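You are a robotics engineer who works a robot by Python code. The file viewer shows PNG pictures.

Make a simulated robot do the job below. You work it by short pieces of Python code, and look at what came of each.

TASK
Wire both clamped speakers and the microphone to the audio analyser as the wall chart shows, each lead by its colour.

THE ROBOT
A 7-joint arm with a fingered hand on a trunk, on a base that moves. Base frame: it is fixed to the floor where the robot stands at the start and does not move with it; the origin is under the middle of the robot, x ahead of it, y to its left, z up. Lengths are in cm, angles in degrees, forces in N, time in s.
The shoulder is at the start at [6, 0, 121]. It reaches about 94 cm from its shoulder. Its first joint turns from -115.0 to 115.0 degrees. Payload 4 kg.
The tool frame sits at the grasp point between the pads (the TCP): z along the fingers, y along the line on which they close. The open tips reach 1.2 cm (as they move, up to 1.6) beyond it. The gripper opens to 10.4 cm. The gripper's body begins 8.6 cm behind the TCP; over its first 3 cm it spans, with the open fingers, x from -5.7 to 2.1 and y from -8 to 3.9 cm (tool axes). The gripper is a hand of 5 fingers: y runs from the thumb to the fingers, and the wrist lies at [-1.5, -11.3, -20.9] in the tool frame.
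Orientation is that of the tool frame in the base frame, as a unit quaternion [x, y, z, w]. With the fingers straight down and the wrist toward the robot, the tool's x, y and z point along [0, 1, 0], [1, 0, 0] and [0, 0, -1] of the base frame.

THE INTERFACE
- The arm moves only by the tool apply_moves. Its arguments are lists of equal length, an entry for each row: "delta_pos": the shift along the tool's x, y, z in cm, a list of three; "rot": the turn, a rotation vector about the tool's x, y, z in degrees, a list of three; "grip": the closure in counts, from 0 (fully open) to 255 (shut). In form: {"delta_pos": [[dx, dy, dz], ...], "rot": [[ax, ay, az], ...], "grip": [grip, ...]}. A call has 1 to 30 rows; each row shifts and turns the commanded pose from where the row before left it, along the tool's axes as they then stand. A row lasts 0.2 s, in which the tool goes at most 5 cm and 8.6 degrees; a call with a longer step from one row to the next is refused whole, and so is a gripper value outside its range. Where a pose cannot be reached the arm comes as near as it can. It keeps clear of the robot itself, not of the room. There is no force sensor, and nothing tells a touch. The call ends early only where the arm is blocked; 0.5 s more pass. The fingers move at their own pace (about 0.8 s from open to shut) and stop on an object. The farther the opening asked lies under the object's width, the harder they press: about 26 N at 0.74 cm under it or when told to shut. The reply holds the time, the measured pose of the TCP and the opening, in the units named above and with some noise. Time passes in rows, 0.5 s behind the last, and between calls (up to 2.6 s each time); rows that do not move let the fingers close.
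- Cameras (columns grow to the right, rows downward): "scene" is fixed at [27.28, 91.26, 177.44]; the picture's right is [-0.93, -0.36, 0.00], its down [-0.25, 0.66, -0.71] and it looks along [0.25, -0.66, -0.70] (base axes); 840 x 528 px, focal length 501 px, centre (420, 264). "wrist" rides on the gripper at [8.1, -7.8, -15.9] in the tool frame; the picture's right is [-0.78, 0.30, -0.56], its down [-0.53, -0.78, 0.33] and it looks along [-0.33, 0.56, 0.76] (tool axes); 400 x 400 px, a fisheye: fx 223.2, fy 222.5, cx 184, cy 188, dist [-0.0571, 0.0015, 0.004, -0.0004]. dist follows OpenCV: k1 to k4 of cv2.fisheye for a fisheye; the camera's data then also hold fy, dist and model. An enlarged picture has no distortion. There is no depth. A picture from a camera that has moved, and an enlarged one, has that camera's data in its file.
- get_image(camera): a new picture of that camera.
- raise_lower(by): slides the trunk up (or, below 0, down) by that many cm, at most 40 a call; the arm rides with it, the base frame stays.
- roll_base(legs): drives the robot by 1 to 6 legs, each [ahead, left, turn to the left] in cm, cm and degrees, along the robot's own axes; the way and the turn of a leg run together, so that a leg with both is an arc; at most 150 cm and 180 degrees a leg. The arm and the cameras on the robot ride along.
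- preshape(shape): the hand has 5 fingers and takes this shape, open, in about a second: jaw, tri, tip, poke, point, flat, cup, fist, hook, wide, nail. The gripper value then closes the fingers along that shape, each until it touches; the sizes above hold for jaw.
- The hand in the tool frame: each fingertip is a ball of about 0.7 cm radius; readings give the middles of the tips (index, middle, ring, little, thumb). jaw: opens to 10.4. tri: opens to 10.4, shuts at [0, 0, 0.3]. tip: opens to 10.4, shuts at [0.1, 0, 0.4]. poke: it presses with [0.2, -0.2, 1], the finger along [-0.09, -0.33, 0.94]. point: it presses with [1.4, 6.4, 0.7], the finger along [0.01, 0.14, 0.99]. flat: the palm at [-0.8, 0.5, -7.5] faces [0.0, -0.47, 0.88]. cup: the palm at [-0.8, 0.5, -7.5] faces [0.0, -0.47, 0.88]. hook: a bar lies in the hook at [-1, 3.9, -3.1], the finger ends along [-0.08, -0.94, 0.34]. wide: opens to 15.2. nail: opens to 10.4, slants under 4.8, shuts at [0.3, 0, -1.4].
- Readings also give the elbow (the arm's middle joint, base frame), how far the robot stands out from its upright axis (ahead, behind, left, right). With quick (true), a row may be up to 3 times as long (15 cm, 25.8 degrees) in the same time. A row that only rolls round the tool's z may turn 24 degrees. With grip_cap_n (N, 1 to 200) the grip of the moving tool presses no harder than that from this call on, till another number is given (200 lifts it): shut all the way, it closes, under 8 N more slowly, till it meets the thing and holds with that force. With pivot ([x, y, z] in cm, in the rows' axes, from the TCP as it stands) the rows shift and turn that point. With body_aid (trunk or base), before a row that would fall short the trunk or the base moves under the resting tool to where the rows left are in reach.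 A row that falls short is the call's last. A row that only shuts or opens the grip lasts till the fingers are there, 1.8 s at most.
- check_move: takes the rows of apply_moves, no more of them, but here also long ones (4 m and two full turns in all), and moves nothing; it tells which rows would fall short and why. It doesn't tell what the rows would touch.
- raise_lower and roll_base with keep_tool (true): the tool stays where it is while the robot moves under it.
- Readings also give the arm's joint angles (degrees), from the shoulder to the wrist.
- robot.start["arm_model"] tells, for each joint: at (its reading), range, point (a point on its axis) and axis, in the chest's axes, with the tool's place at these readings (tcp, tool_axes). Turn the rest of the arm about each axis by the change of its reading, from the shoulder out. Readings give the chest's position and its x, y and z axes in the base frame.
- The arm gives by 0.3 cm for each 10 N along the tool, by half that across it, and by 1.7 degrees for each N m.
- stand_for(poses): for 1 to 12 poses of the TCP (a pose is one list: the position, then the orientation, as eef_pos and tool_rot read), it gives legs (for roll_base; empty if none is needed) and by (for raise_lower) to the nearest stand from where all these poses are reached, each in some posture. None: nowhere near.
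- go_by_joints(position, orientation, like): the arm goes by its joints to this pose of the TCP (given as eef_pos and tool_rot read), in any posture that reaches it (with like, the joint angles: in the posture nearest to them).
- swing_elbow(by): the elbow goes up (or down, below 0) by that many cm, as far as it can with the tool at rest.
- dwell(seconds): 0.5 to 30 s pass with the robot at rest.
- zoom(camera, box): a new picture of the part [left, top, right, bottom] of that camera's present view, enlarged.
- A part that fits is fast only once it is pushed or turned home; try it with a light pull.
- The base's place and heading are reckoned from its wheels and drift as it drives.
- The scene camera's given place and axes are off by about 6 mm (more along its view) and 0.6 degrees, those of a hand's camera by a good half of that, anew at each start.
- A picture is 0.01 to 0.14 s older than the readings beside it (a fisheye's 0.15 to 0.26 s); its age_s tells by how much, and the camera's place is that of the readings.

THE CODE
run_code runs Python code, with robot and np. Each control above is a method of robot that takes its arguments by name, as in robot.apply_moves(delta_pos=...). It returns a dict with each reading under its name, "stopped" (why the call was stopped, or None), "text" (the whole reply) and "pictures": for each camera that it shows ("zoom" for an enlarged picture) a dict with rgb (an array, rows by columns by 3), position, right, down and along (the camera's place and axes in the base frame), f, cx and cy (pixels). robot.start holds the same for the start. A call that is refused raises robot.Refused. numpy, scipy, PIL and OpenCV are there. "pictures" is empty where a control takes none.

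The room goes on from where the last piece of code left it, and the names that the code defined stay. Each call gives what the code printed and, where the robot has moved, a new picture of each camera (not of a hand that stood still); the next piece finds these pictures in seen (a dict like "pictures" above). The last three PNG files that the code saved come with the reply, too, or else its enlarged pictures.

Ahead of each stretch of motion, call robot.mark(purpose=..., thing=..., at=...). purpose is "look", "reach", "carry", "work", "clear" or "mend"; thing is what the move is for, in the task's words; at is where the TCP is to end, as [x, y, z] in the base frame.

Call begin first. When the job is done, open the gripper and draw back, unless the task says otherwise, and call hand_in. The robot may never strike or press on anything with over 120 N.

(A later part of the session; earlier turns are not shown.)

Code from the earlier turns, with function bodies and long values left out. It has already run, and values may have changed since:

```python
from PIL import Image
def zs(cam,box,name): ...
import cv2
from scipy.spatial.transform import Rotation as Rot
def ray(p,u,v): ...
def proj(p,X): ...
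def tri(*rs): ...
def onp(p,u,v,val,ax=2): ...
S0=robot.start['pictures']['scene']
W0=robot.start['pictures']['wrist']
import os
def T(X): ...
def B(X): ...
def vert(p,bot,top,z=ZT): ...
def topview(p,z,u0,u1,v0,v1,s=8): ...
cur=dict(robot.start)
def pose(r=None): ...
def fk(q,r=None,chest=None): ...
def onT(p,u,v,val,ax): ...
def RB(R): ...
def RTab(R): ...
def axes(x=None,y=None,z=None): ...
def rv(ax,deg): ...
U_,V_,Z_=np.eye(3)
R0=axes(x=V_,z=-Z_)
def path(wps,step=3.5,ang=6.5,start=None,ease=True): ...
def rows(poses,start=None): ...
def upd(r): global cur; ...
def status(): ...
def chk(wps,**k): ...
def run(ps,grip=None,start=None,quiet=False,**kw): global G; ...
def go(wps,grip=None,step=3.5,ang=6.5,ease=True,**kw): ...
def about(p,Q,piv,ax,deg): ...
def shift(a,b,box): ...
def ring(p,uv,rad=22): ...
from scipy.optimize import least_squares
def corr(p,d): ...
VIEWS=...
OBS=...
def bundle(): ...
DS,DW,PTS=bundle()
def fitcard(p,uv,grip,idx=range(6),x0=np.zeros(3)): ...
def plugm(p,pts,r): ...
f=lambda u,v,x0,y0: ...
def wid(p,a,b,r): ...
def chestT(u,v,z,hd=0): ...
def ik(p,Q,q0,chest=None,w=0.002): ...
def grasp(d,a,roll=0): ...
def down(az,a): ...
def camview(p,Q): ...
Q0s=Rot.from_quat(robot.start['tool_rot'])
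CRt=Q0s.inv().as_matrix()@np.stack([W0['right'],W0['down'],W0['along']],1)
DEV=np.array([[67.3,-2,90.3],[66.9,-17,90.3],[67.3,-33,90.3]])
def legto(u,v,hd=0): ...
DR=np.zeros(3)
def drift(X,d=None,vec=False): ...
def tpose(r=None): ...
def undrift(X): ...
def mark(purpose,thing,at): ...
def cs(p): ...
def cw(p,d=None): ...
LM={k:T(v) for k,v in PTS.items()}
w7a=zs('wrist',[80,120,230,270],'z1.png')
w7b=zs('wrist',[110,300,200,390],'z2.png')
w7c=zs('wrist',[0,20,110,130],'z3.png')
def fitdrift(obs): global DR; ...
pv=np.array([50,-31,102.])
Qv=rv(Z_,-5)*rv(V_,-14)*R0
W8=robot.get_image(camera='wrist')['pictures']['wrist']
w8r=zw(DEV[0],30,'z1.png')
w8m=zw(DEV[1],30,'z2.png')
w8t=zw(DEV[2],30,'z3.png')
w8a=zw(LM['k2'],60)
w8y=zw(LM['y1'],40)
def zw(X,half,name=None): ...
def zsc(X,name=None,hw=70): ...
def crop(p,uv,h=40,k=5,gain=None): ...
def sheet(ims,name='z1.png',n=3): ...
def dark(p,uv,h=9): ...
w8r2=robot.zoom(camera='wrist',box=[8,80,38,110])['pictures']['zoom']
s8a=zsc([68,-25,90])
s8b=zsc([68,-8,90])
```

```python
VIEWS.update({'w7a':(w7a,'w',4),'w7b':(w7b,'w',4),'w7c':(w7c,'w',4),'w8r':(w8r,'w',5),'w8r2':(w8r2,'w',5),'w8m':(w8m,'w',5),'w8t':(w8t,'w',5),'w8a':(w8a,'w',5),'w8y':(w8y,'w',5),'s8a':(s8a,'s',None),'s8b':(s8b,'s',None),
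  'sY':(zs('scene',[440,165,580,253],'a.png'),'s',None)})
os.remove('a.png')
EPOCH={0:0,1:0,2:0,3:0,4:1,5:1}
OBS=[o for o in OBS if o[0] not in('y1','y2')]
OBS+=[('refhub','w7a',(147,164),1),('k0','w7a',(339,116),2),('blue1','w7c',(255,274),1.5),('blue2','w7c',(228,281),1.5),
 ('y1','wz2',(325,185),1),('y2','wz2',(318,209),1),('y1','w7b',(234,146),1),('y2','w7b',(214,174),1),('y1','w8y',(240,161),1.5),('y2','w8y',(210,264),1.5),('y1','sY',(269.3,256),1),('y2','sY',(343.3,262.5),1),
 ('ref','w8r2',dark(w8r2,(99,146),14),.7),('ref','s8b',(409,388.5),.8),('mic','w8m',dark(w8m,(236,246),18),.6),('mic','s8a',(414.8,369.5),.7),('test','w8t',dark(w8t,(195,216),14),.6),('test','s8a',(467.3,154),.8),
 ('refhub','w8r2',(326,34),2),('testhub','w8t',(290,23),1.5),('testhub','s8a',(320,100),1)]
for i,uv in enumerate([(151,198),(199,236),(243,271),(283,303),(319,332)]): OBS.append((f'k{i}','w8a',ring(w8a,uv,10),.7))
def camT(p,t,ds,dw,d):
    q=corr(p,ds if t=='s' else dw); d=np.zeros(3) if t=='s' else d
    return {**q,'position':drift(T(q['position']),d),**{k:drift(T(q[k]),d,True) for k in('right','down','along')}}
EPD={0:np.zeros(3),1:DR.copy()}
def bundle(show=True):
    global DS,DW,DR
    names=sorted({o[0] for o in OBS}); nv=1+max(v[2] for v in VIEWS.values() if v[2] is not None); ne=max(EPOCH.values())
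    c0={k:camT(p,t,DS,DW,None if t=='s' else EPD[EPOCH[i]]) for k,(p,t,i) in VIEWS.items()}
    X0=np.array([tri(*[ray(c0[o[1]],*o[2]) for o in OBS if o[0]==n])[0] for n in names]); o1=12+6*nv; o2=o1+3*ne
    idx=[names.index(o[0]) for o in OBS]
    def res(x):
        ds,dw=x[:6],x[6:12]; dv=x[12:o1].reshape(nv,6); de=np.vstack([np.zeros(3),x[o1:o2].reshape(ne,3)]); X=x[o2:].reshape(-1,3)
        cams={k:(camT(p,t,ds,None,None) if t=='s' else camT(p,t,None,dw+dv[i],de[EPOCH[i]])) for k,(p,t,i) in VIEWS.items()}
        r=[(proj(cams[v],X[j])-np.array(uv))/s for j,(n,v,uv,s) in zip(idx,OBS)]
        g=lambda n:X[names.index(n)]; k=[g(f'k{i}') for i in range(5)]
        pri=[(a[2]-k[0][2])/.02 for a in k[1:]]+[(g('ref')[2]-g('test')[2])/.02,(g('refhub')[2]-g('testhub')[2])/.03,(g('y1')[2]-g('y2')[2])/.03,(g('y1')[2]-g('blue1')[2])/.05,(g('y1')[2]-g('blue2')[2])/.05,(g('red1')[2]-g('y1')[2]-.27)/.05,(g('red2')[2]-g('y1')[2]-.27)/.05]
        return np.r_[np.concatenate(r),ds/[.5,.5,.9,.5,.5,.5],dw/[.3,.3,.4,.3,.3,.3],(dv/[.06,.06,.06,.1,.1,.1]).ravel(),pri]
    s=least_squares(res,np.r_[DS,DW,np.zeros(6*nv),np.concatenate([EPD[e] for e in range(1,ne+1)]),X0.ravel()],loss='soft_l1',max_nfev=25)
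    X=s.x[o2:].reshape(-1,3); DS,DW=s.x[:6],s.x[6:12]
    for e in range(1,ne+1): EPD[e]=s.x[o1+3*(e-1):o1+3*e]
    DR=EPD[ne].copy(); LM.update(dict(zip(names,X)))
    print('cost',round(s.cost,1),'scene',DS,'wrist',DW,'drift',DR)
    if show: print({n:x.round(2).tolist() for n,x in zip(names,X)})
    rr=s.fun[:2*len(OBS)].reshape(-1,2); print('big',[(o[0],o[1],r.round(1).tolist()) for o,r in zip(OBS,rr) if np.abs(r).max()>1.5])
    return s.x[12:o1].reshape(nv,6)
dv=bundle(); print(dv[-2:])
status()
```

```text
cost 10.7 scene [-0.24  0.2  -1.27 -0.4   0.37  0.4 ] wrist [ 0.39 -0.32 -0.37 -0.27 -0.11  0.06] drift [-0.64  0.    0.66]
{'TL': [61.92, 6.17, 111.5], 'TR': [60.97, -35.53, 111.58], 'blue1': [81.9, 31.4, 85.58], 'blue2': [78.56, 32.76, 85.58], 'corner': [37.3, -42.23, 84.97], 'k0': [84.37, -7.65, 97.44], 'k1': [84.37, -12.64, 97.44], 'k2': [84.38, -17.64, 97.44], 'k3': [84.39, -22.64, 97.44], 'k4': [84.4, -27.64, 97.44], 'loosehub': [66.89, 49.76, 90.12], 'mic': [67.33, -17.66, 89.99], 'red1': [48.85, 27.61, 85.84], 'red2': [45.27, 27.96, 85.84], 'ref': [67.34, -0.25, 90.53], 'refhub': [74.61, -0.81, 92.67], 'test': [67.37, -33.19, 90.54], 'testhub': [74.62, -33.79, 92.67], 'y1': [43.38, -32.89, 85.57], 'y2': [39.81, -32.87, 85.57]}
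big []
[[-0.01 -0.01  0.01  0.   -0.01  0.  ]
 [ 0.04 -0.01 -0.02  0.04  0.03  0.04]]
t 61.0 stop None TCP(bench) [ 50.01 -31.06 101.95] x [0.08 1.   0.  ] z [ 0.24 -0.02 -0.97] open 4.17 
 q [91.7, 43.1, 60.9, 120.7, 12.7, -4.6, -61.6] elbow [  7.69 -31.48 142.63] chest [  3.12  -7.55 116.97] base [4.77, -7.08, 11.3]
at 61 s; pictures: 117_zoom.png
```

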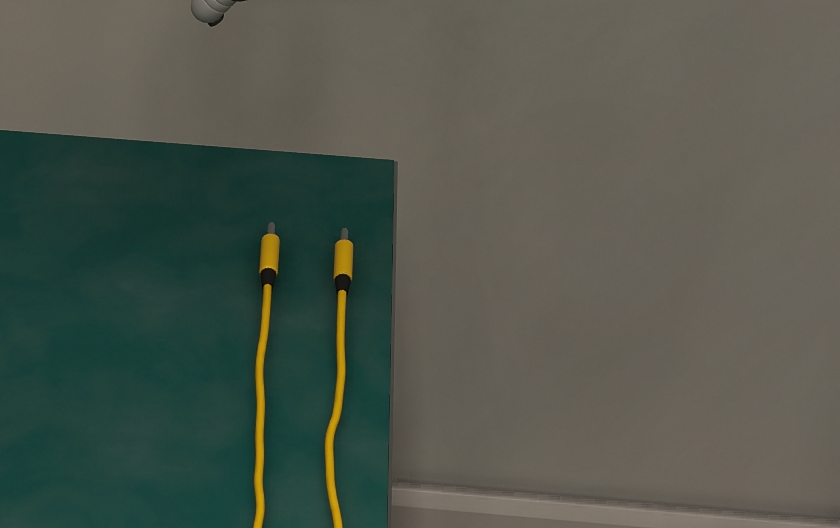

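```python
ZT=85.15
print(cur['fingertips'])
A=32
TIPC=np.array([0.0,0,0.35])
Qp=grasp(-V_,A)
pp=np.array([43.38,-32.89,ZT+.8])-Qp.apply(TIPC)
wps=[(np.array([47,-32,97.]),grasp(U_,14)),(pp+[0,0,4],Qp)]
r=chk(wps)
print(pp)
z1=zsc(tpose()[0]+[0,0,4],'z1.png')
```

```text
[[0.04, 2.8, 0.37], [-0.88, -0.42, -4.69], [-2.5, -0.58, -5.59], [-3.64, -0.78, -6.17], [0.0, -2.93, 0.37]]
30 every row is in reach
fingertips at the last pose, as now bent (base frame): [[47.2, -23.5, 89.9], [49.6, -19.5, 93.8], [49.5, -17.6, 93.6], [49.4, -16.3, 93.6], [52.8, -22.3, 90.0]]
[ 43.38 -32.7   86.25]
at 61 s; pictures: scene, wrist, z1.png
```

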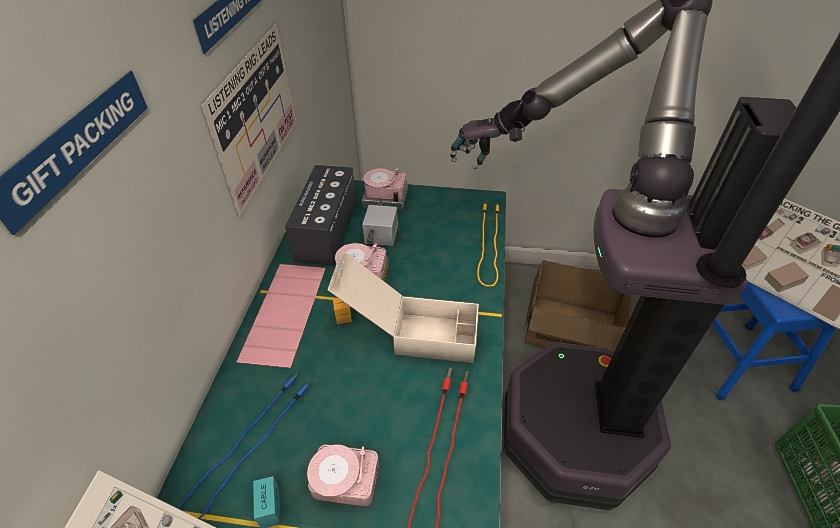

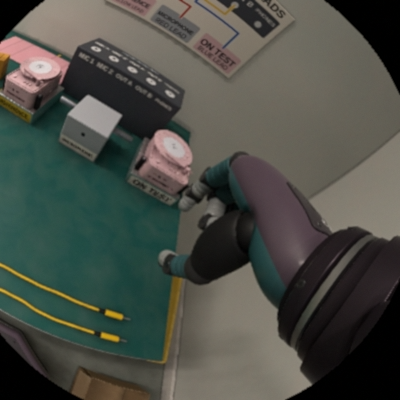

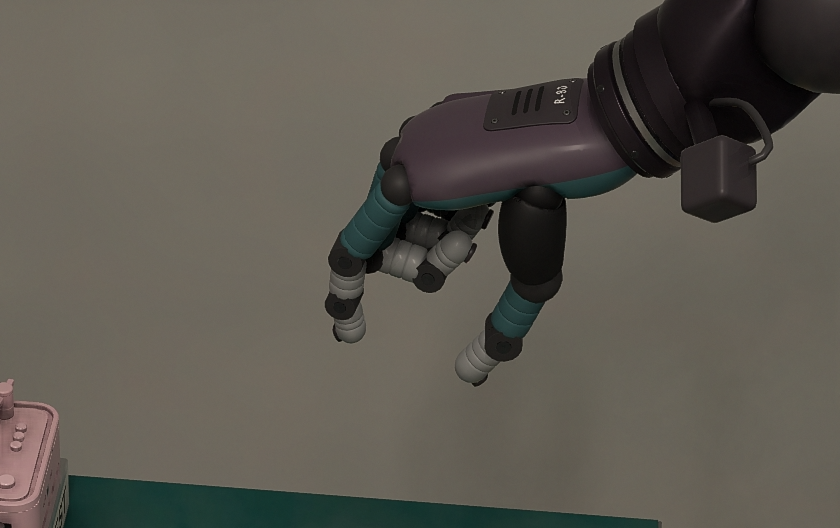

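```python
A=35
Qp=grasp(-V_,A)
pp=np.array([43.38,-32.89,ZT+.8])-Qp.apply(TIPC)
wps=[(np.array([47,-32,97.]),grasp(U_,14)),(pp+[0,0,3.5],Qp)]
mark('reach','yellow lead, first plug',pp)
go(wps,grip=203,ang=7.5)
print(cur['fingertips'])
w9=zw(LM['y1']+[0,0,1.5],45,'z1.png'); s9=zsc(LM['y1']+[0,0,3],'z2.png')
c=cw(w9); p,Q=tpose(); FT=Q.apply(cur['fingertips'])+p
print(proj(c,np.array([LM['y1'],LM['y2']])),proj(c,FT[[0,4]]),proj(cs(s9),FT[[0,4]]))
```

```text
t 66.8 stop None TCP(bench) [ 43.49 -32.68  89.69] x [-0.   -0.82  0.57] z [ 0.   -0.57 -0.82] open 2.15 
 q [35.9, 62.9, 31.2, 91.4, 118.8, -86.9, 37.2] elbow [ 33.48 -26.55 132.97] chest [  3.23  -7.47 117.08] base [4.77, -7.08, 11.3]
 err [ 0.11  0.   -0.05] 0.16
[[0.02, 1.69, 0.36], [-0.87, -0.28, -4.73], [-2.56, -0.71, -5.46], [-3.64, -0.8, -6.17], [0.01, -1.88, 0.31]]
[[203.02 205.43]
 [243.6   87.64]] [[220.88  83.31]
 [170.85 227.11]] [[454.04 249.73]
 [379.43 243.36]]
at 67 s; pictures: scene, wrist, z1.png, z2.png
```

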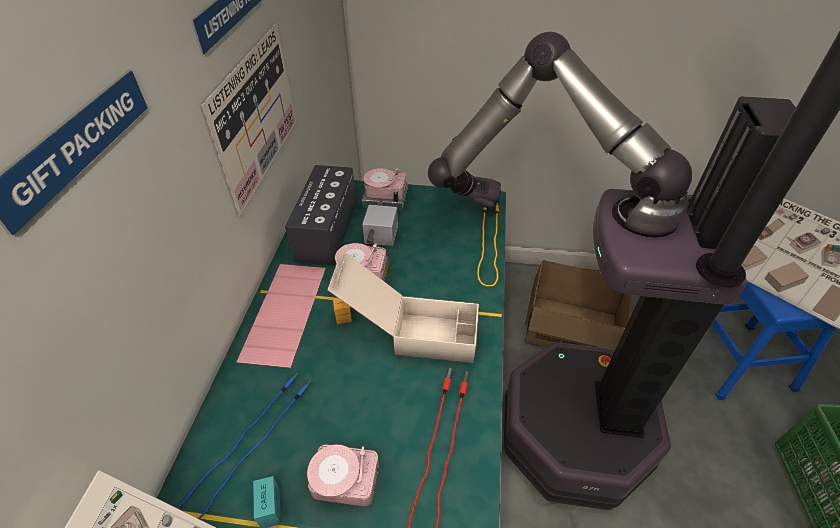

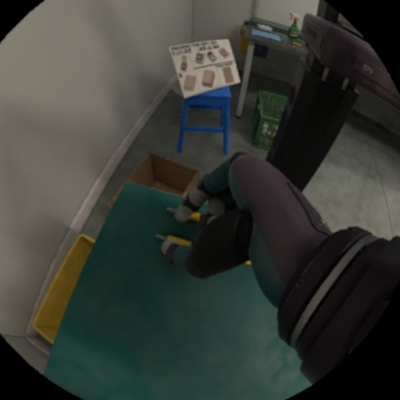

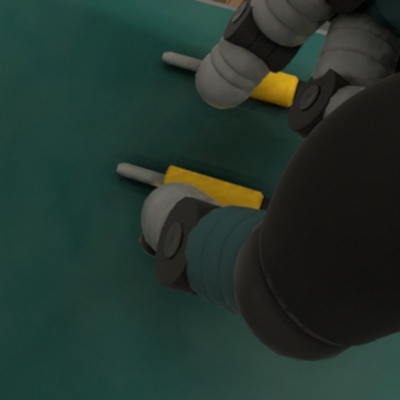

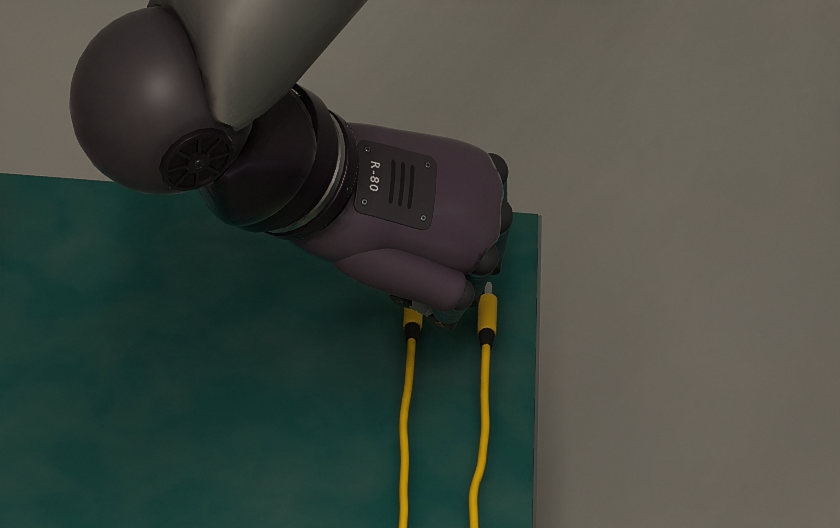

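```python
VIEWS['w9']=(w9,'w',6); EPOCH[6]=1
OBS+=[('y1tip','w9',(118,168.5),1.5),('y2tip','w9',(163,57.5),1.5),('y1tip','w8y',(292,172),1.5),('y2tip','w8y',(268.5,272),1.5),('y1tip','sY',(271.7,222.5),1),('y2tip','sY',(344.7,228),1),('y1','w9',(213,195),3)]
dv=bundle(); print(dv[-2:])
c=cw(w9); p,Q=tpose(); FT=Q.apply(cur['fingertips'])+p
print(p,proj(c,np.array([LM['y1'],LM['y2']])),proj(c,FT[[0,4]]))
w9b=zw(FT[[0,4]].mean(0),28,'z1.png'); print(proj(cw(w9b),FT[[0,4]]),w9b['f'])
for i in range(3): print(robot.get_image(camera='wrist').get('fingertips'))
```

```text
cost 11.8 scene [-0.12  0.26 -1.38 -0.4   0.35  0.46] wrist [ 0.28 -0.24 -0.48 -0.23 -0.07  0.12] drift [-0.61 -0.01  0.67]
{'TL': [61.82, 6.24, 111.53], 'TR': [60.84, -35.45, 111.63], 'blue1': [81.86, 31.47, 85.61], 'blue2': [78.51, 32.83, 85.61], 'corner': [37.2, -42.13, 84.99], 'k0': [84.29, -7.59, 97.49], 'k1': [84.29, -12.59, 97.49], 'k2': [84.3, -17.59, 97.49], 'k3': [84.3, -22.59, 97.49], 'k4': [84.31, -27.59, 97.49], 'loosehub': [66.85, 49.83, 90.12], 'mic': [67.25, -17.6, 90.02], 'red1': [48.78, 27.7, 85.87], 'red2': [45.2, 28.05, 85.87], 'ref': [67.26, -0.19, 90.56], 'refhub': [74.53, -0.75, 92.71], 'test': [67.27, -33.13, 90.56], 'testhub': [74.53, -33.74, 92.7], 'y1': [43.28, -32.8, 85.6], 'y1tip': [43.28, -35.42, 85.62], 'y2': [39.72, -32.78, 85.6], 'y2tip': [39.72, -35.44, 85.6]}
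big []
[[ 0.06 -0.01 -0.04  0.04  0.05  0.04]
 [-0.    0.01 -0.01 -0.01 -0.01  0.  ]]
[ 43.52 -32.69  89.69] [[212.21 197.76]
 [251.73  81.65]] [[225.03  79.79]
 [175.93 222.42]]
[[238.56  80.95]
 [155.86 321.16]] 1492.2
None
None
None
at 67 s; pictures: z1.png
```

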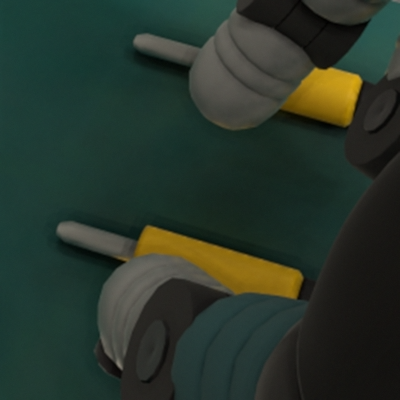

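```python
ZT=85.17
pp=np.array([43.28,-32.8,ZT+.72])-Qp.apply(TIPC)
mark('reach','yellow lead, first plug',pp)
ps=path([(pp,Qp)],step=1.3)
run(ps+[ps[-1]],grip=[203]*len(ps)+[255])
print(cur['fingertips'])
w10=zw(LM['y1']+[0,-1,0],28,'z1.png')
```

```text
t 69.4 stop None TCP(bench) [ 43.23 -32.44  86.3 ] x [-0.   -0.82  0.57] z [ 0.   -0.57 -0.82] open 0.15 
 q [34.8, 67.1, 29.6, 90.0, 117.3, -84.6, 39.1] elbow [ 34.6  -27.04 130.63] chest [  3.21  -7.46 117.08] base [4.77, -7.08, 11.3]
 err [-0.05  0.16  0.12] 0.17
[[0.12, 0.57, 0.38], [-0.88, -0.32, -5.1], [-2.51, -0.69, -5.91], [-3.51, -0.82, -6.6], [0.13, -0.83, 0.4]]
at 69 s; pictures: scene, wrist, z1.png
```

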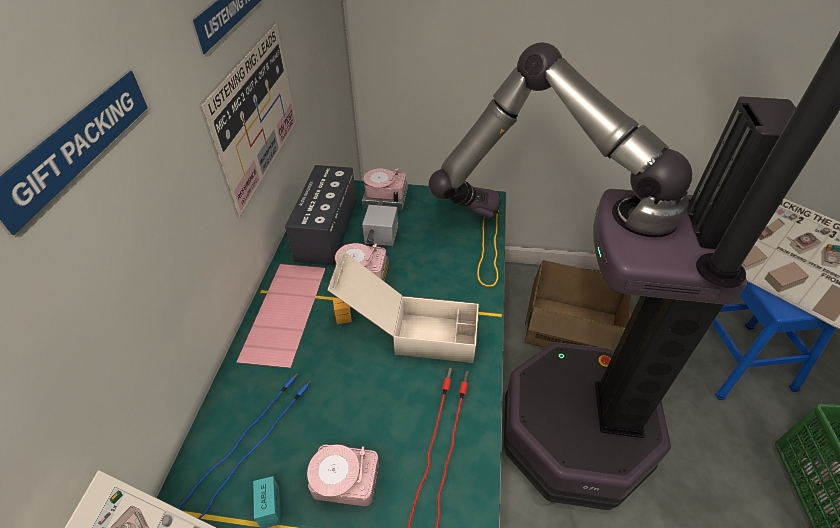

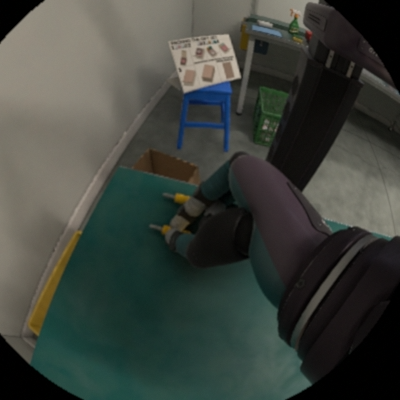

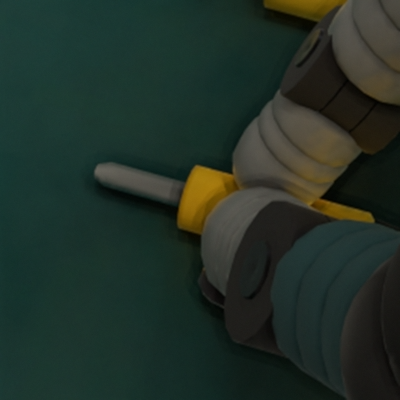

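```python
c=cw(w10); p,Q=tpose(); FT=Q.apply(cur['fingertips'])+p
print(FT, proj(c,FT[[0,4]]),proj(c,np.array([LM['y1tip'],LM['y1']+[0,-1.25,0],LM['y1']+[0,1.25,0]])))
s10=zsc(LM['y1']+[0,0,3],'z2.png')
w10b=zw(LM['y1']+[0,-.3,0.3],18,'z1.png')
```

```text
[[ 42.66 -32.76  86.06]
 [ 43.53 -28.79  89.97]
 [ 43.9  -26.99  89.7 ]
 [ 44.03 -25.77  89.69]
 [ 44.06 -32.77  86.05]] [[292.58 156.73]
 [258.52 249.25]] [[ 97.55 157.61]
 [190.13 184.94]
 [363.39 235.77]]
at 69 s; pictures: z2.png, z1.png
```

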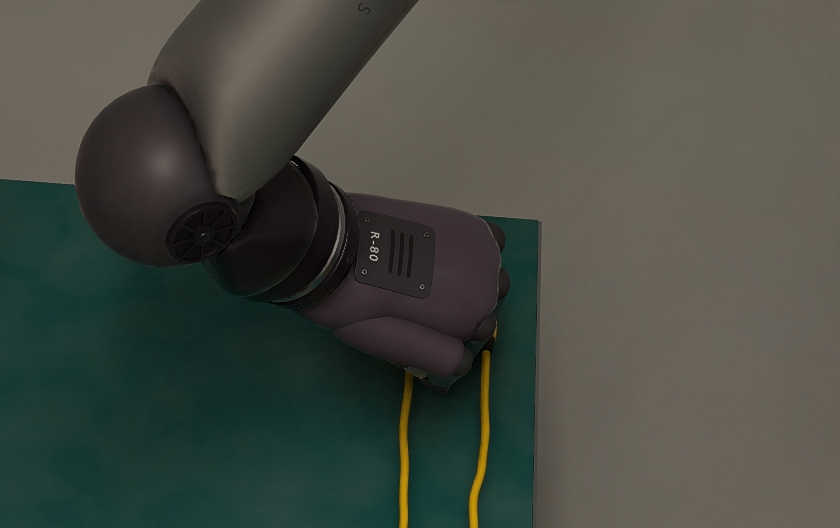

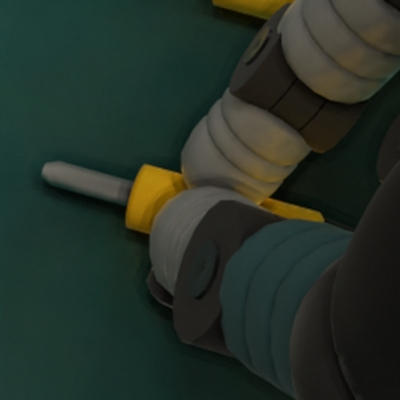

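```python
CMD=[pp.copy(),Qp]   # commanded pose
def rel(dps,grip=None,dQ=None,**kw):
    """small shifts in bench axes from the commanded pose, one a row"""
    p,Q=tpose(); ps=[];a=p.copy()
    for d in dps: a=a+np.array(d,float); ps.append((a.copy(),Q))
    return run(ps,grip,start=(p,Q),**kw)
mark('mend','yellow lead, first plug: lower pinch',pp-[0,0,.3])
rel([[0,0,0],[0,0,-.2],[0,0,-.2]],grip=215)
print(cur['fingertips'])
w11=zw(LM['y1']+[0,-.3,0.3],18,'z1.png')
c=cw(w11); p,Q=tpose(); FT=Q.apply(cur['fingertips'])+p
print(FT[[0,4]], proj(c,FT[[0,4]]),proj(c,np.array([LM['y1tip'],LM['y1']+[0,-1.25,0],LM['y1']+[0,1.25,0]])))
```

```text
t 71.2 stop None TCP(bench) [ 43.44 -32.62  86.01] x [-0.   -0.82  0.58] z [ 0.01 -0.58 -0.82] open 1.55 
 q [34.8, 67.4, 29.5, 89.9, 117.0, -84.2, 39.3] elbow [ 35.   -26.83 130.55] chest [  3.23  -7.45 117.08] base [4.78, -7.08, 11.3]
 err [ 0.22 -0.18  0.11] 0.28
[[0.06, 0.92, 0.15], [-0.84, -0.36, -5.2], [-2.41, -0.66, -6.0], [-3.65, -0.76, -6.59], [0.32, -1.05, 0.23]]
[[ 42.52 -32.75  85.92]
 [ 44.49 -33.01  86.01]] [[241.12 151.55]
 [175.19 274.56]] [[ 39.87 156.23]
 [133.84 183.95]
 [309.8  235.49]]
at 71 s; pictures: scene, wrist, z1.png
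```

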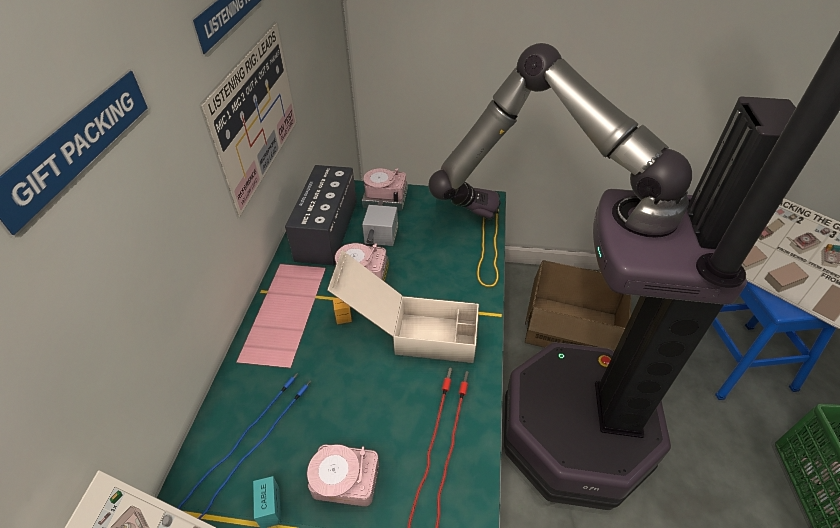

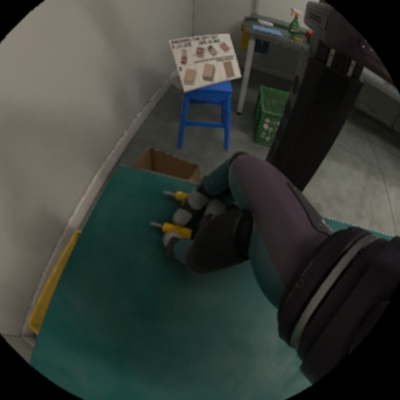

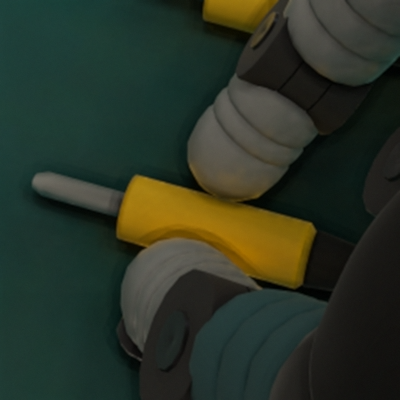

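```python
mark('mend','yellow lead, first plug: lower pinch',pp)
rel([[0,0,0]],grip=255)
print(cur['fingertips'])
w12=zw(LM['y1']+[0,-.3,0.3],18,'z1.png')
mark('carry','yellow lead, first plug',pp+[0,0,2.3])
rel([[0,0,.3],[0,0,.5],[0,0,.8],[0,0,.8]])
print(cur['fingertips'])
def zt(xyz=(0.6,0,0.9),half=18,name=None):
    p,Q=tpose(); return zw(p+Q.apply(xyz),half,name)
w13=zt(name='z2.png')
```

```text
t 72.0 stop None TCP(bench) [ 43.41 -32.61  86.02] x [-0.   -0.82  0.58] z [ 0.01 -0.58 -0.82] open 1.25 
 q [34.8, 67.5, 29.5, 89.9, 117.0, -84.3, 39.3] elbow [ 35.   -26.83 130.55] chest [  3.22  -7.45 117.08] base [4.78, -7.08, 11.3]
 err [-0.03  0.01  0.01] 0.0
[[0.06, 0.92, 0.15], [-0.84, -0.34, -5.19], [-2.53, -0.62, -6.02], [-3.6, -0.74, -6.63], [0.25, -0.86, 0.15]]
t 73.4 stop None TCP(bench) [ 43.28 -32.55  88.22] x [ 0.   -0.82  0.57] z [ 0.   -0.57 -0.82] open 0.0 
 q [35.4, 64.5, 30.3, 91.3, 118.3, -85.5, 38.1] elbow [ 34.22 -26.47 132.34] chest [  3.23  -7.48 117.07] base [4.77, -7.08, 11.3]
 err [-0.13  0.06 -0.2 ] 0.38
[[0.0, 0.82, 0.52], [-0.86, -0.41, -4.72], [-2.5, -0.68, -5.51], [-3.72, -0.79, -6.1], [0.0, -0.6, 0.23]]
at 73 s; pictures: scene, wrist, z1.png, z2.png
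```

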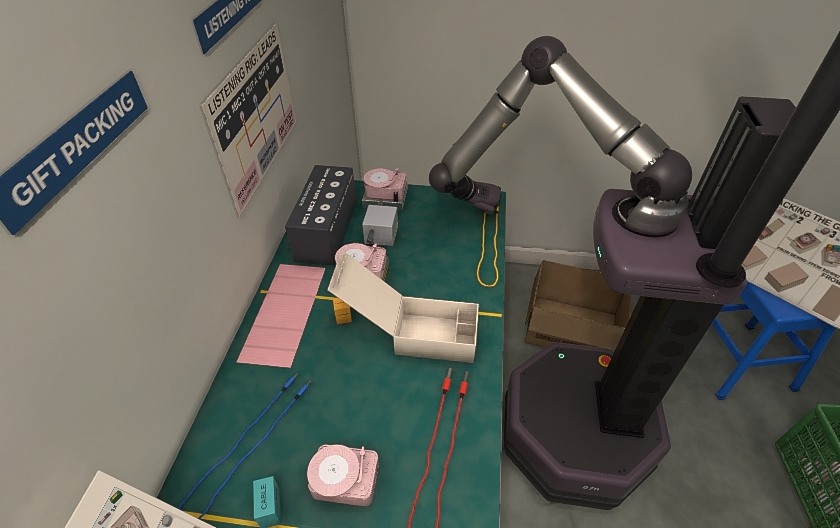

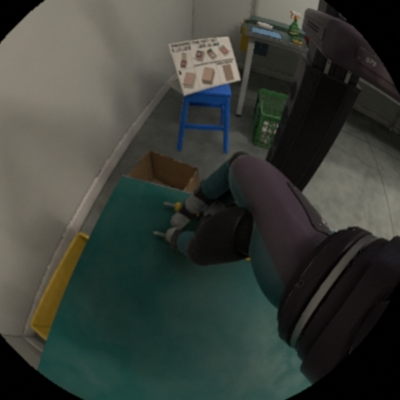

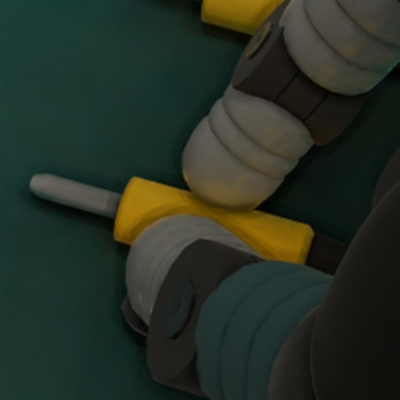

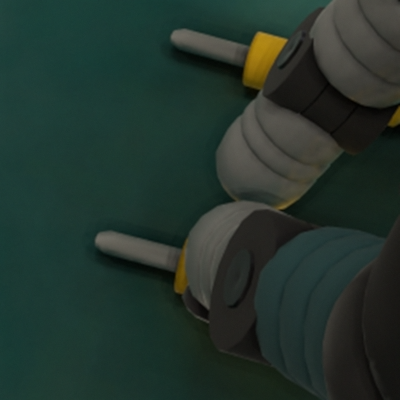

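```python
mark('mend','yellow lead, first plug: nail pinch',pp+[0,0,2.3])
r=upd(robot.preshape(shape='nail')); G=0
print(r['fingertips'],r['opening'])
rel([[0,0,0]],grip=205)
print(cur['fingertips'])
w14=zt((0,0,-.6),35,name='z1.png'); s14=zsc(LM['y1']+[0,0,3],'z2.png')
```

```text
[[0.0, 5.65, 0.27], [-0.86, -0.41, -4.72], [-2.51, -0.65, -5.58], [-3.6, -0.82, -6.2], [0.03, -5.62, 0.33]] 9.8
t 76.4 stop None TCP(bench) [ 43.29 -32.56  88.22] x [ 0.   -0.82  0.57] z [ 0.   -0.57 -0.82] open 2.08 
 q [35.4, 64.5, 30.3, 91.2, 118.2, -85.5, 38.1] elbow [ 34.22 -26.47 132.34] chest [  3.23  -7.47 117.08] base [4.77, -7.08, 11.3]
 err [0. 0. 0.] 0.0
[[0.24, 1.72, -1.46], [-0.91, -0.37, -4.72], [-2.56, -0.69, -5.44], [-3.6, -0.82, -6.2], [0.28, -1.8, -1.51]]
at 76 s; pictures: scene, wrist, z1.png, z2.png
```

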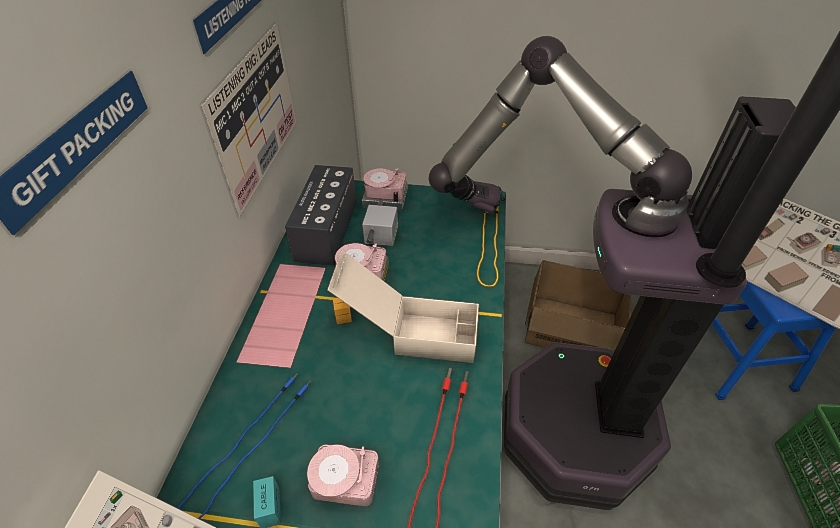

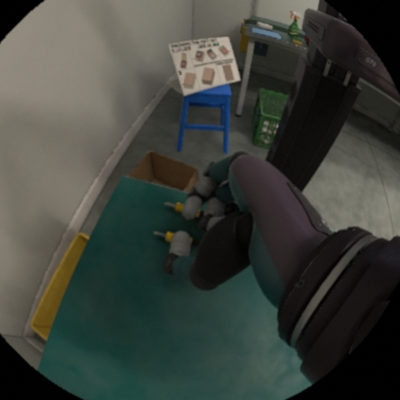

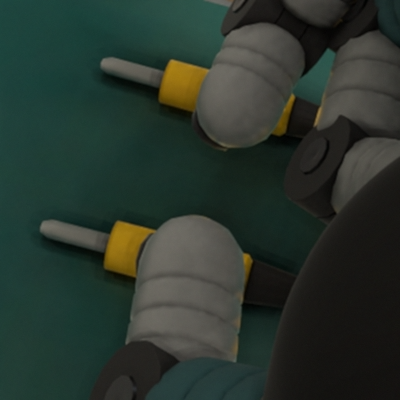

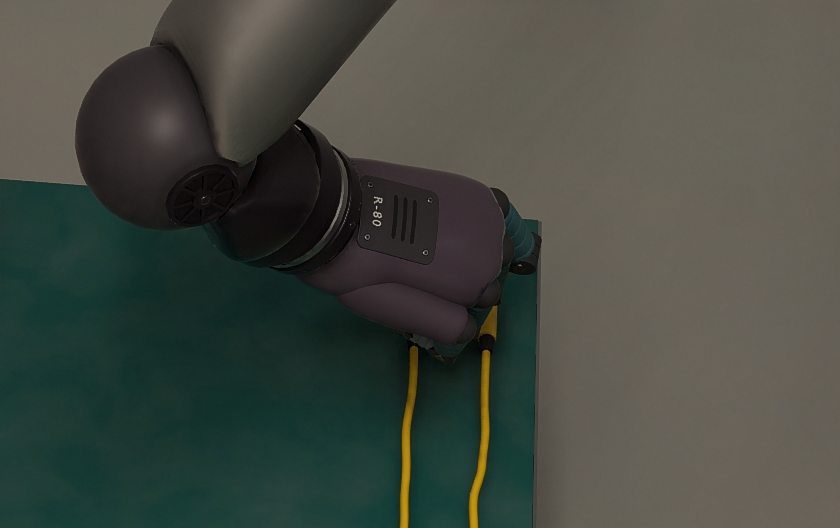

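```python
CPt=Q0s.inv().apply(W0['position']-np.array(robot.start['eef_pos']))
def toolof(pic):
    """tool pose (bench) at which a wrist picture was taken"""
    M=np.stack([pic['right'],pic['down'],pic['along']],1); Q=Rot.from_matrix(M@CRt.T); p=np.array(pic['position'])-Q.apply(CPt)
    return drift(T(p)),Rot.from_euler('z',DR[2],degrees=True)*RTab(Q)
def intool(c,p,Q): return {**c,'position':Q.inv().apply(c['position']-p),**{k:Q.inv().apply(c[k]) for k in('right','down','along')}}
def wt(pic): return intool(cw(pic),*toolof(pic))
print(CPt,wt(w14)['position'])
sc8=intool(cs(z1),*toolof(w8m))
print('middle DIP',tri(ray(sc8,427,279),ray(wt(w14),314,153)))
for n,uv,x in [('midPIP',(370,262),-.5),('midDIP',(429,277),-.9),('ringDIP?',(445,222),-2.5),('idxDIP',(341,305),.3),('idxPIP',(345,258),.6),('idxtip',(350,328),0),('thumbtip',(470,366),0),('thumbIP',(503,347),0)]: print(n,onp(sc8,*uv,x,0))
c=wt(w14)
for n,uv,x in [('thumbtip',(190,268),.28),('thumbIP',(150,395),.5),('idxtip',(243,103),.24),('idxDIP',(272,15),.4),('idxnail',(218,148),.24)]: print(n,onp(c,*uv,x,0))
sc14=intool(cs(s14),*toolof(w14))
print(proj(sc14,np.array(cur['fingertips'])))
w15=zt((-.3,1.5,-2),50,name='z1.png'); w16=zt((0,-2,-2),45,name='z3.png')
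Image.fromarray(crop(s14,(460,300),100,5)).save('z2.png')
```

```text
[  8.12  -7.57 -15.84] [  8.18  -7.56 -16.44]
middle DIP (array([-0.35,  0.61, -3.  ]), [0.03, 0.03])
midPIP [-0.5   3.25 -2.82]
midDIP [-0.9   0.55 -2.81]
ringDIP? [-2.5   0.67 -4.7 ]
idxDIP [ 0.3   3.85 -0.75]
idxPIP [ 0.6   4.38 -3.31]
idxtip [0.   3.12 0.44]
thumbtip [ 0.   -2.54  0.3 ]
thumbIP [ 0.   -3.59 -1.21]
thumbtip [ 0.28 -1.34 -1.59]
thumbIP [ 0.5  -3.36 -2.06]
idxtip [ 0.24  1.57 -1.46]
idxDIP [ 0.4   3.11 -1.76]
idxnail [ 0.24  0.82 -1.14]
[[451.18 264.89]
 [408.39 263.89]
 [399.19 292.8 ]
 [395.17 309.43]
 [377.29 258.01]]
at 76 s; pictures: z1.png, z3.png, z2.png
```

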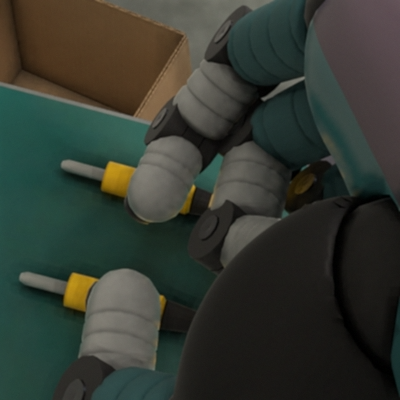

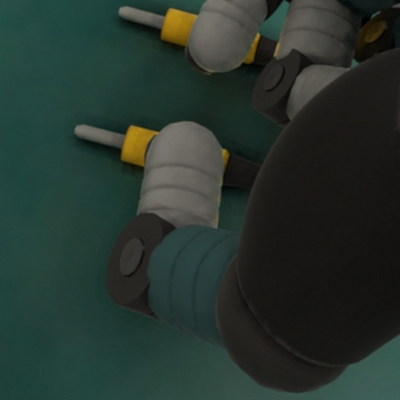

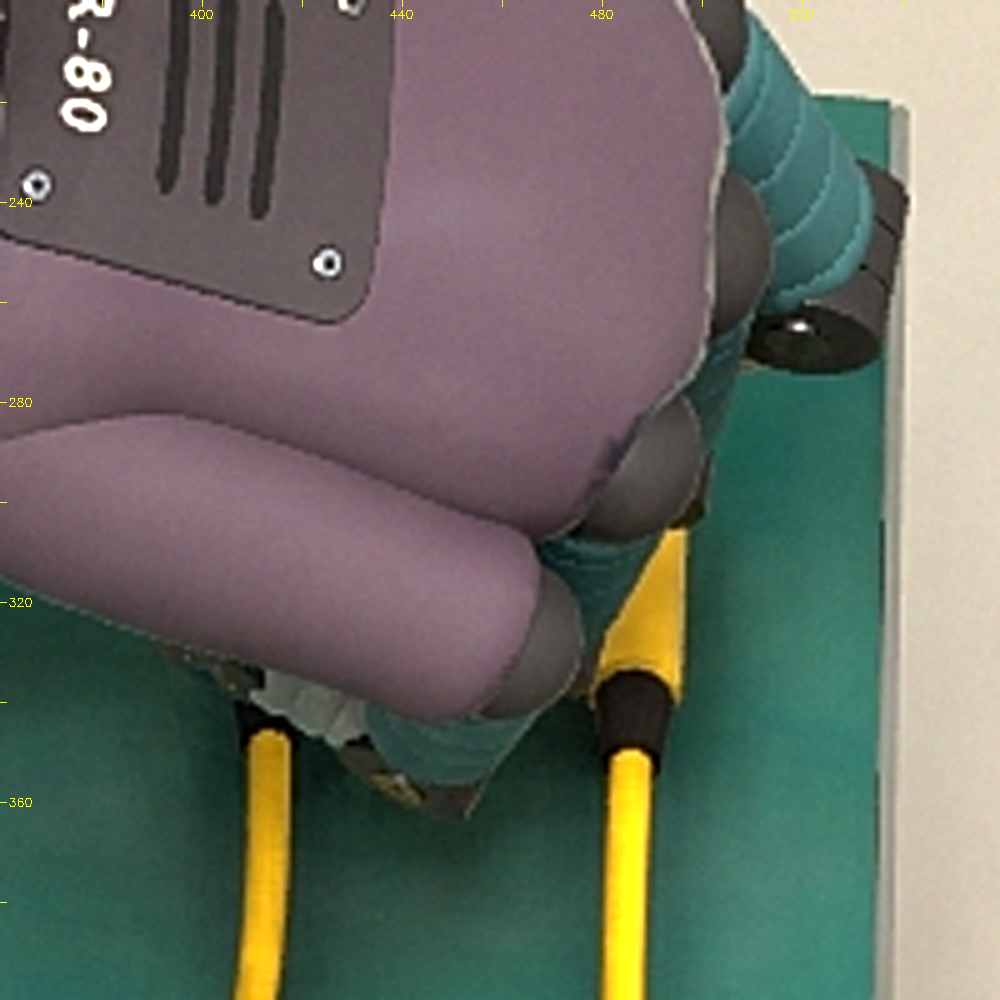

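```python
c=cw(w14); tipY=onp(c,42,228,85.6); shY=onp(c,120,247,85.6); reY=onp(c,240,277,85.6); print(tipY,shY,reY,'y2',onp(c,101,65,85.6))
dY=(tipY-reY)/np.linalg.norm(tipY-reY); ctr=tipY-2.65*dY; print(dY,ctr)
NAILC=np.array([.27,0,-1.47])
A=15; Qp=grasp(dY*[1,1,0],A)
pp=np.array([ctr[0]+.1,ctr[1],ZT+.95])-Qp.apply(NAILC)
mark('reach','yellow lead, first plug',pp)
go([(pp+[0,0,1.6],Qp),(pp,Qp)],grip=217,step=1.0,ang=5)
print(cur['fingertips'])
w17=zt((.5,0,-1.2),24,name='z1.png')
c=cw(w17); p,Q=tpose(); FT=Q.apply(cur['fingertips'])+p
print(FT[[0,4]], proj(c,FT[[0,4]]),proj(c,np.array([tipY,ctr])))
s17=zsc(LM['y1']+[0,0,3],'z2.png')
```

```text
[ 43.43 -35.18  85.6 ] [ 43.35 -33.69  85.6 ] [ 43.24 -31.43  85.6 ] y2 [ 39.82 -35.35  85.6 ]
[ 0.05 -1.    0.  ] [ 43.3  -32.53  85.6 ]
t 78.7 stop None TCP(bench) [ 43.45 -32.55  84.62] x [ 0.04 -0.96  0.26] z [ 0.01 -0.26 -0.97] open 1.57 
 q [44.2, 67.7, 35.0, 87.4, 122.3, -81.6, 18.5] elbow [ 31.3  -30.95 130.27] chest [  3.23  -7.49 117.08] base [4.78, -7.08, 11.3]
 err [ 0.04  0.11 -0.01] 0.34
[[0.3, 1.37, -1.46], [-0.87, -0.42, -4.78], [-2.52, -0.73, -5.56], [-3.73, -0.8, -6.19], [0.17, -1.56, -1.47]]
[[ 42.08 -32.52  86.11]
 [ 45.   -32.26  86.08]] [[252.14 103.07]
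 [192.94 315.56]] [[ 16.14 110.78]
 [206.23 195.86]]
at 79 s; pictures: scene, wrist, z1.png, z2.png
```

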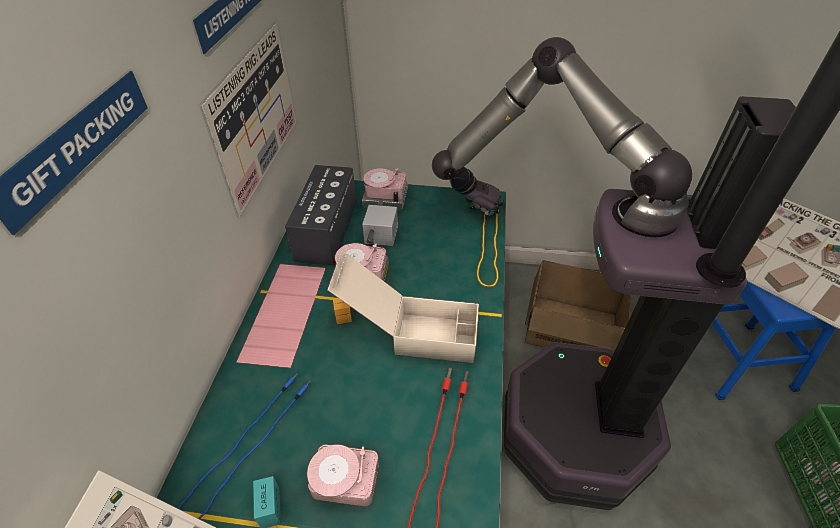

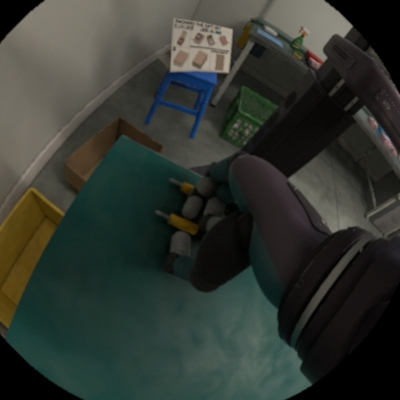

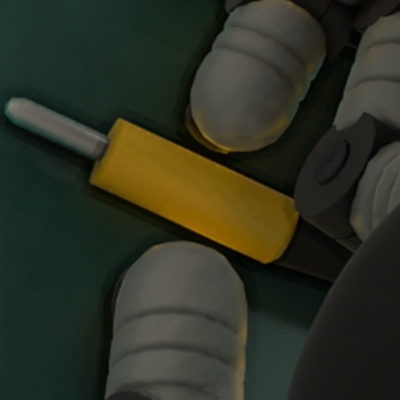

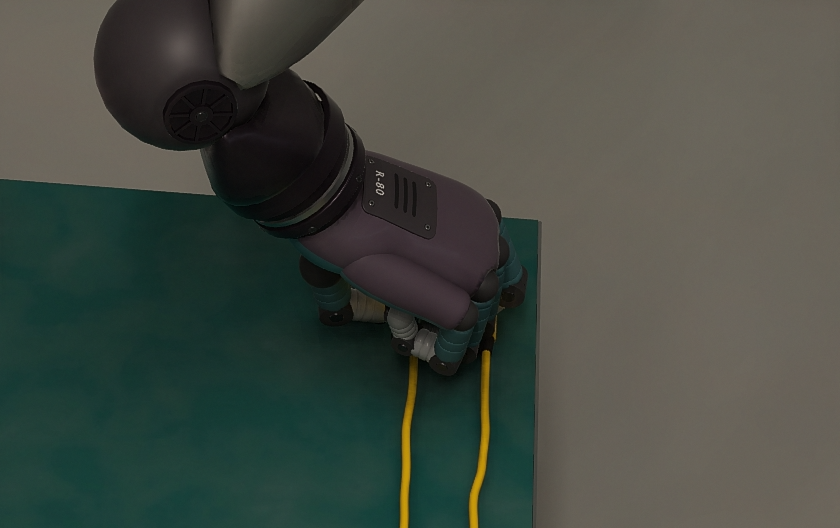

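```python
rel([[0,0,-.2]])
print(cur['fingertips'])
w18=zt((.5,0,-1.2),24,name='z1.png')
print('finger shift',shift(w17,w18,(200,30,320,150)),shift(w17,w18,(110,250,245,380)),'plug',shift(w17,w18,(10,90,170,200)))
rel([[0,0,0]],grip=255,grip_cap_n=5)
print(cur['fingertips'])
w19=zt((.5,0,-1.2),24,name='z2.png')
```

```text
t 79.3 stop None TCP(bench) [ 43.42 -32.81  84.56] x [ 0.05 -0.96  0.26] z [ 0.01 -0.26 -0.96] open 1.46 
 q [44.1, 67.9, 34.9, 87.1, 122.3, -81.7, 18.4] elbow [ 31.68 -30.89 130.46] chest [  3.24  -7.49 117.08] base [4.78, -7.08, 11.3]
 err [-0.03 -0.26  0.14] 0.2
[[0.3, 1.37, -1.46], [-0.87, -0.42, -4.78], [-2.52, -0.73, -5.56], [-3.73, -0.8, -6.19], [0.17, -1.56, -1.47]]
finger shift (np.int64(11), np.int64(22), np.float32(0.98091924)) (np.int64(14), np.int64(20), np.float32(0.97458833)) plug (np.int64(16), np.int64(14), np.float32(0.99788797))
t 80.5 stop None TCP(bench) [ 43.43 -32.72  84.37] x [ 0.04 -0.96  0.26] z [ 0.01 -0.26 -0.97] open 0.72 
 q [44.2, 67.9, 34.9, 87.3, 122.2, -81.3, 18.6] elbow [ 31.62 -30.57 130.25] chest [  3.22  -7.5  117.07] base [4.77, -7.08, 11.3]
 err [ 0.01  0.09 -0.19] 0.2
[[0.5, 0.98, -1.4], [-0.93, -0.36, -4.82], [-2.52, -0.73, -5.56], [-3.62, -0.78, -6.37], [0.27, -0.85, -1.57]]
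at 81 s; pictures: scene, wrist, z1.png, z2.png
```

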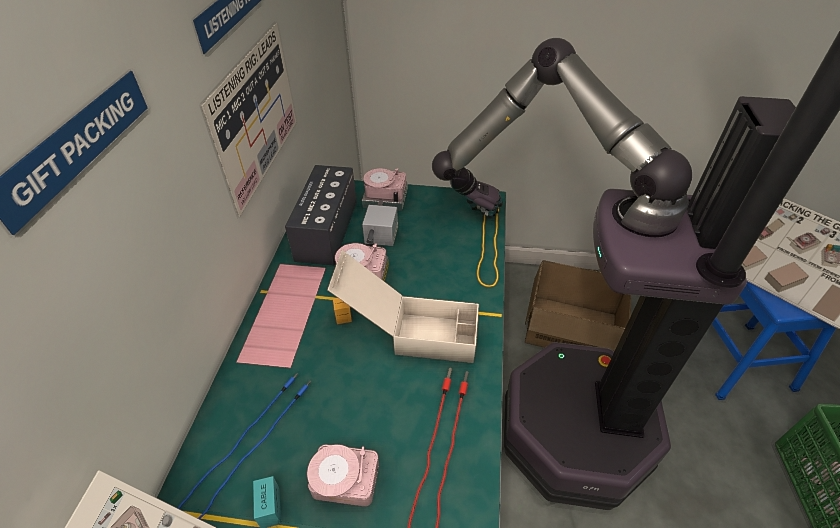

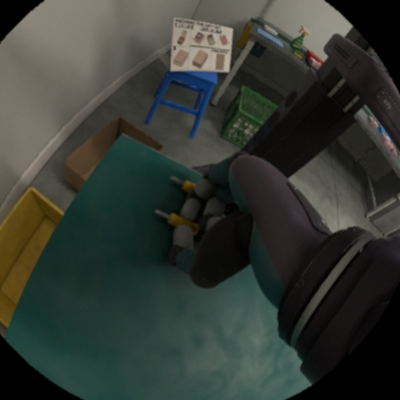

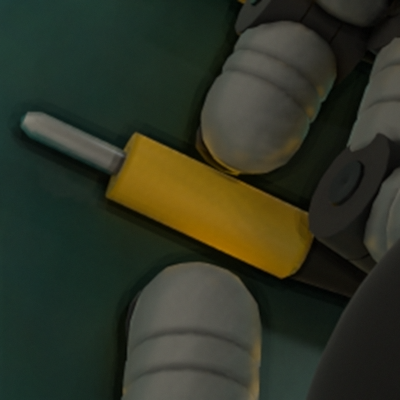

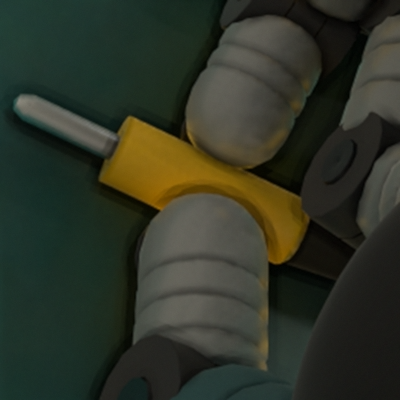

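```python
HB=[150,194,206,250]
def zh(name=None,box=None):
    r=robot.zoom(camera='wrist',box=box or HB)['pictures']['zoom']
    if name: Image.fromarray(r['rgb']).save(name)
    return r
h0=zh('z1.png')
mark('carry','yellow lead, first plug',pp+[0,0,3])
rel([[0,0,.4],[0,0,.8],[0,0,.8],[0,0,.8]])
print(cur['fingertips'])
h1=zh('z2.png')
```

```text
t 81.8 stop None TCP(bench) [ 43.28 -32.78  87.18] x [ 0.04 -0.96  0.26] z [ 0.01 -0.26 -0.97] open 0.53 
 q [45.1, 64.3, 36.2, 89.0, 123.7, -83.1, 17.6] elbow [ 30.57 -30.93 132.2 ] chest [  3.22  -7.5  117.08] base [4.78, -7.08, 11.3]
 err [-0.16 -0.06  0.01] 0.0
[[0.26, 0.94, -1.4], [-0.93, -0.44, -5.44], [-2.45, -0.52, -6.08], [-3.53, -0.74, -6.75], [0.34, -0.86, -1.47]]
at 82 s; pictures: scene, wrist, z1.png, z2.png
```

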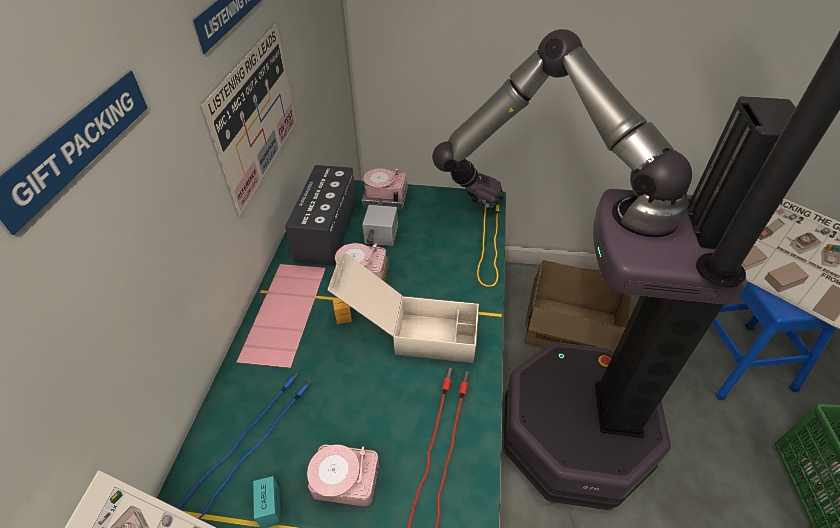

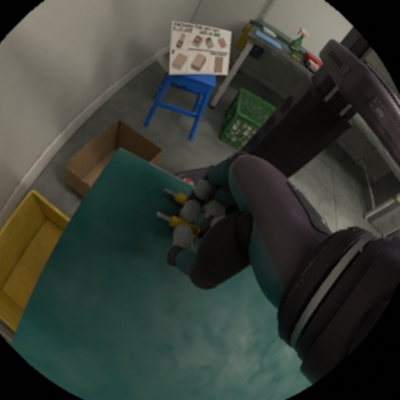

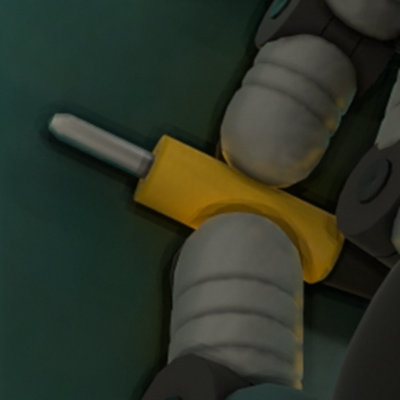

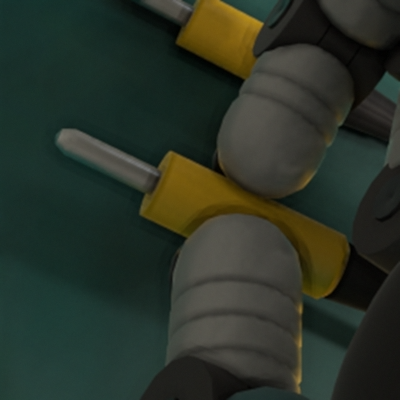

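```python
rel([[0,0,.2],[0,0,.3],[0,0,.3]],grip=255,grip_cap_n=16)
print(cur['fingertips'])
h2=zh('z2.png'); print(shift(h1,h2,(45,120,200,230)))
s=zsc(tpose()[0]+[0,0,3],'z3.png')
```

```text
t 82.7 stop None TCP(bench) [ 43.54 -32.74  88.02] x [ 0.04 -0.96  0.26] z [ 0.01 -0.26 -0.97] open 0.49 
 q [45.3, 63.3, 36.5, 89.2, 124.2, -83.7, 17.2] elbow [ 30.55 -30.36 132.97] chest [  3.22  -7.5  117.08] base [4.77, -7.08, 11.3]
 err [0.26 0.04 0.04] 0.0
[[0.26, 0.94, -1.4], [-0.99, -0.27, -5.75], [-2.46, -0.48, -6.53], [-3.72, -0.54, -6.98], [0.34, -0.86, -1.47]]
(np.int64(-1), np.int64(2), np.float32(0.98612314))
at 83 s; pictures: scene, wrist, z2.png, z3.png
```

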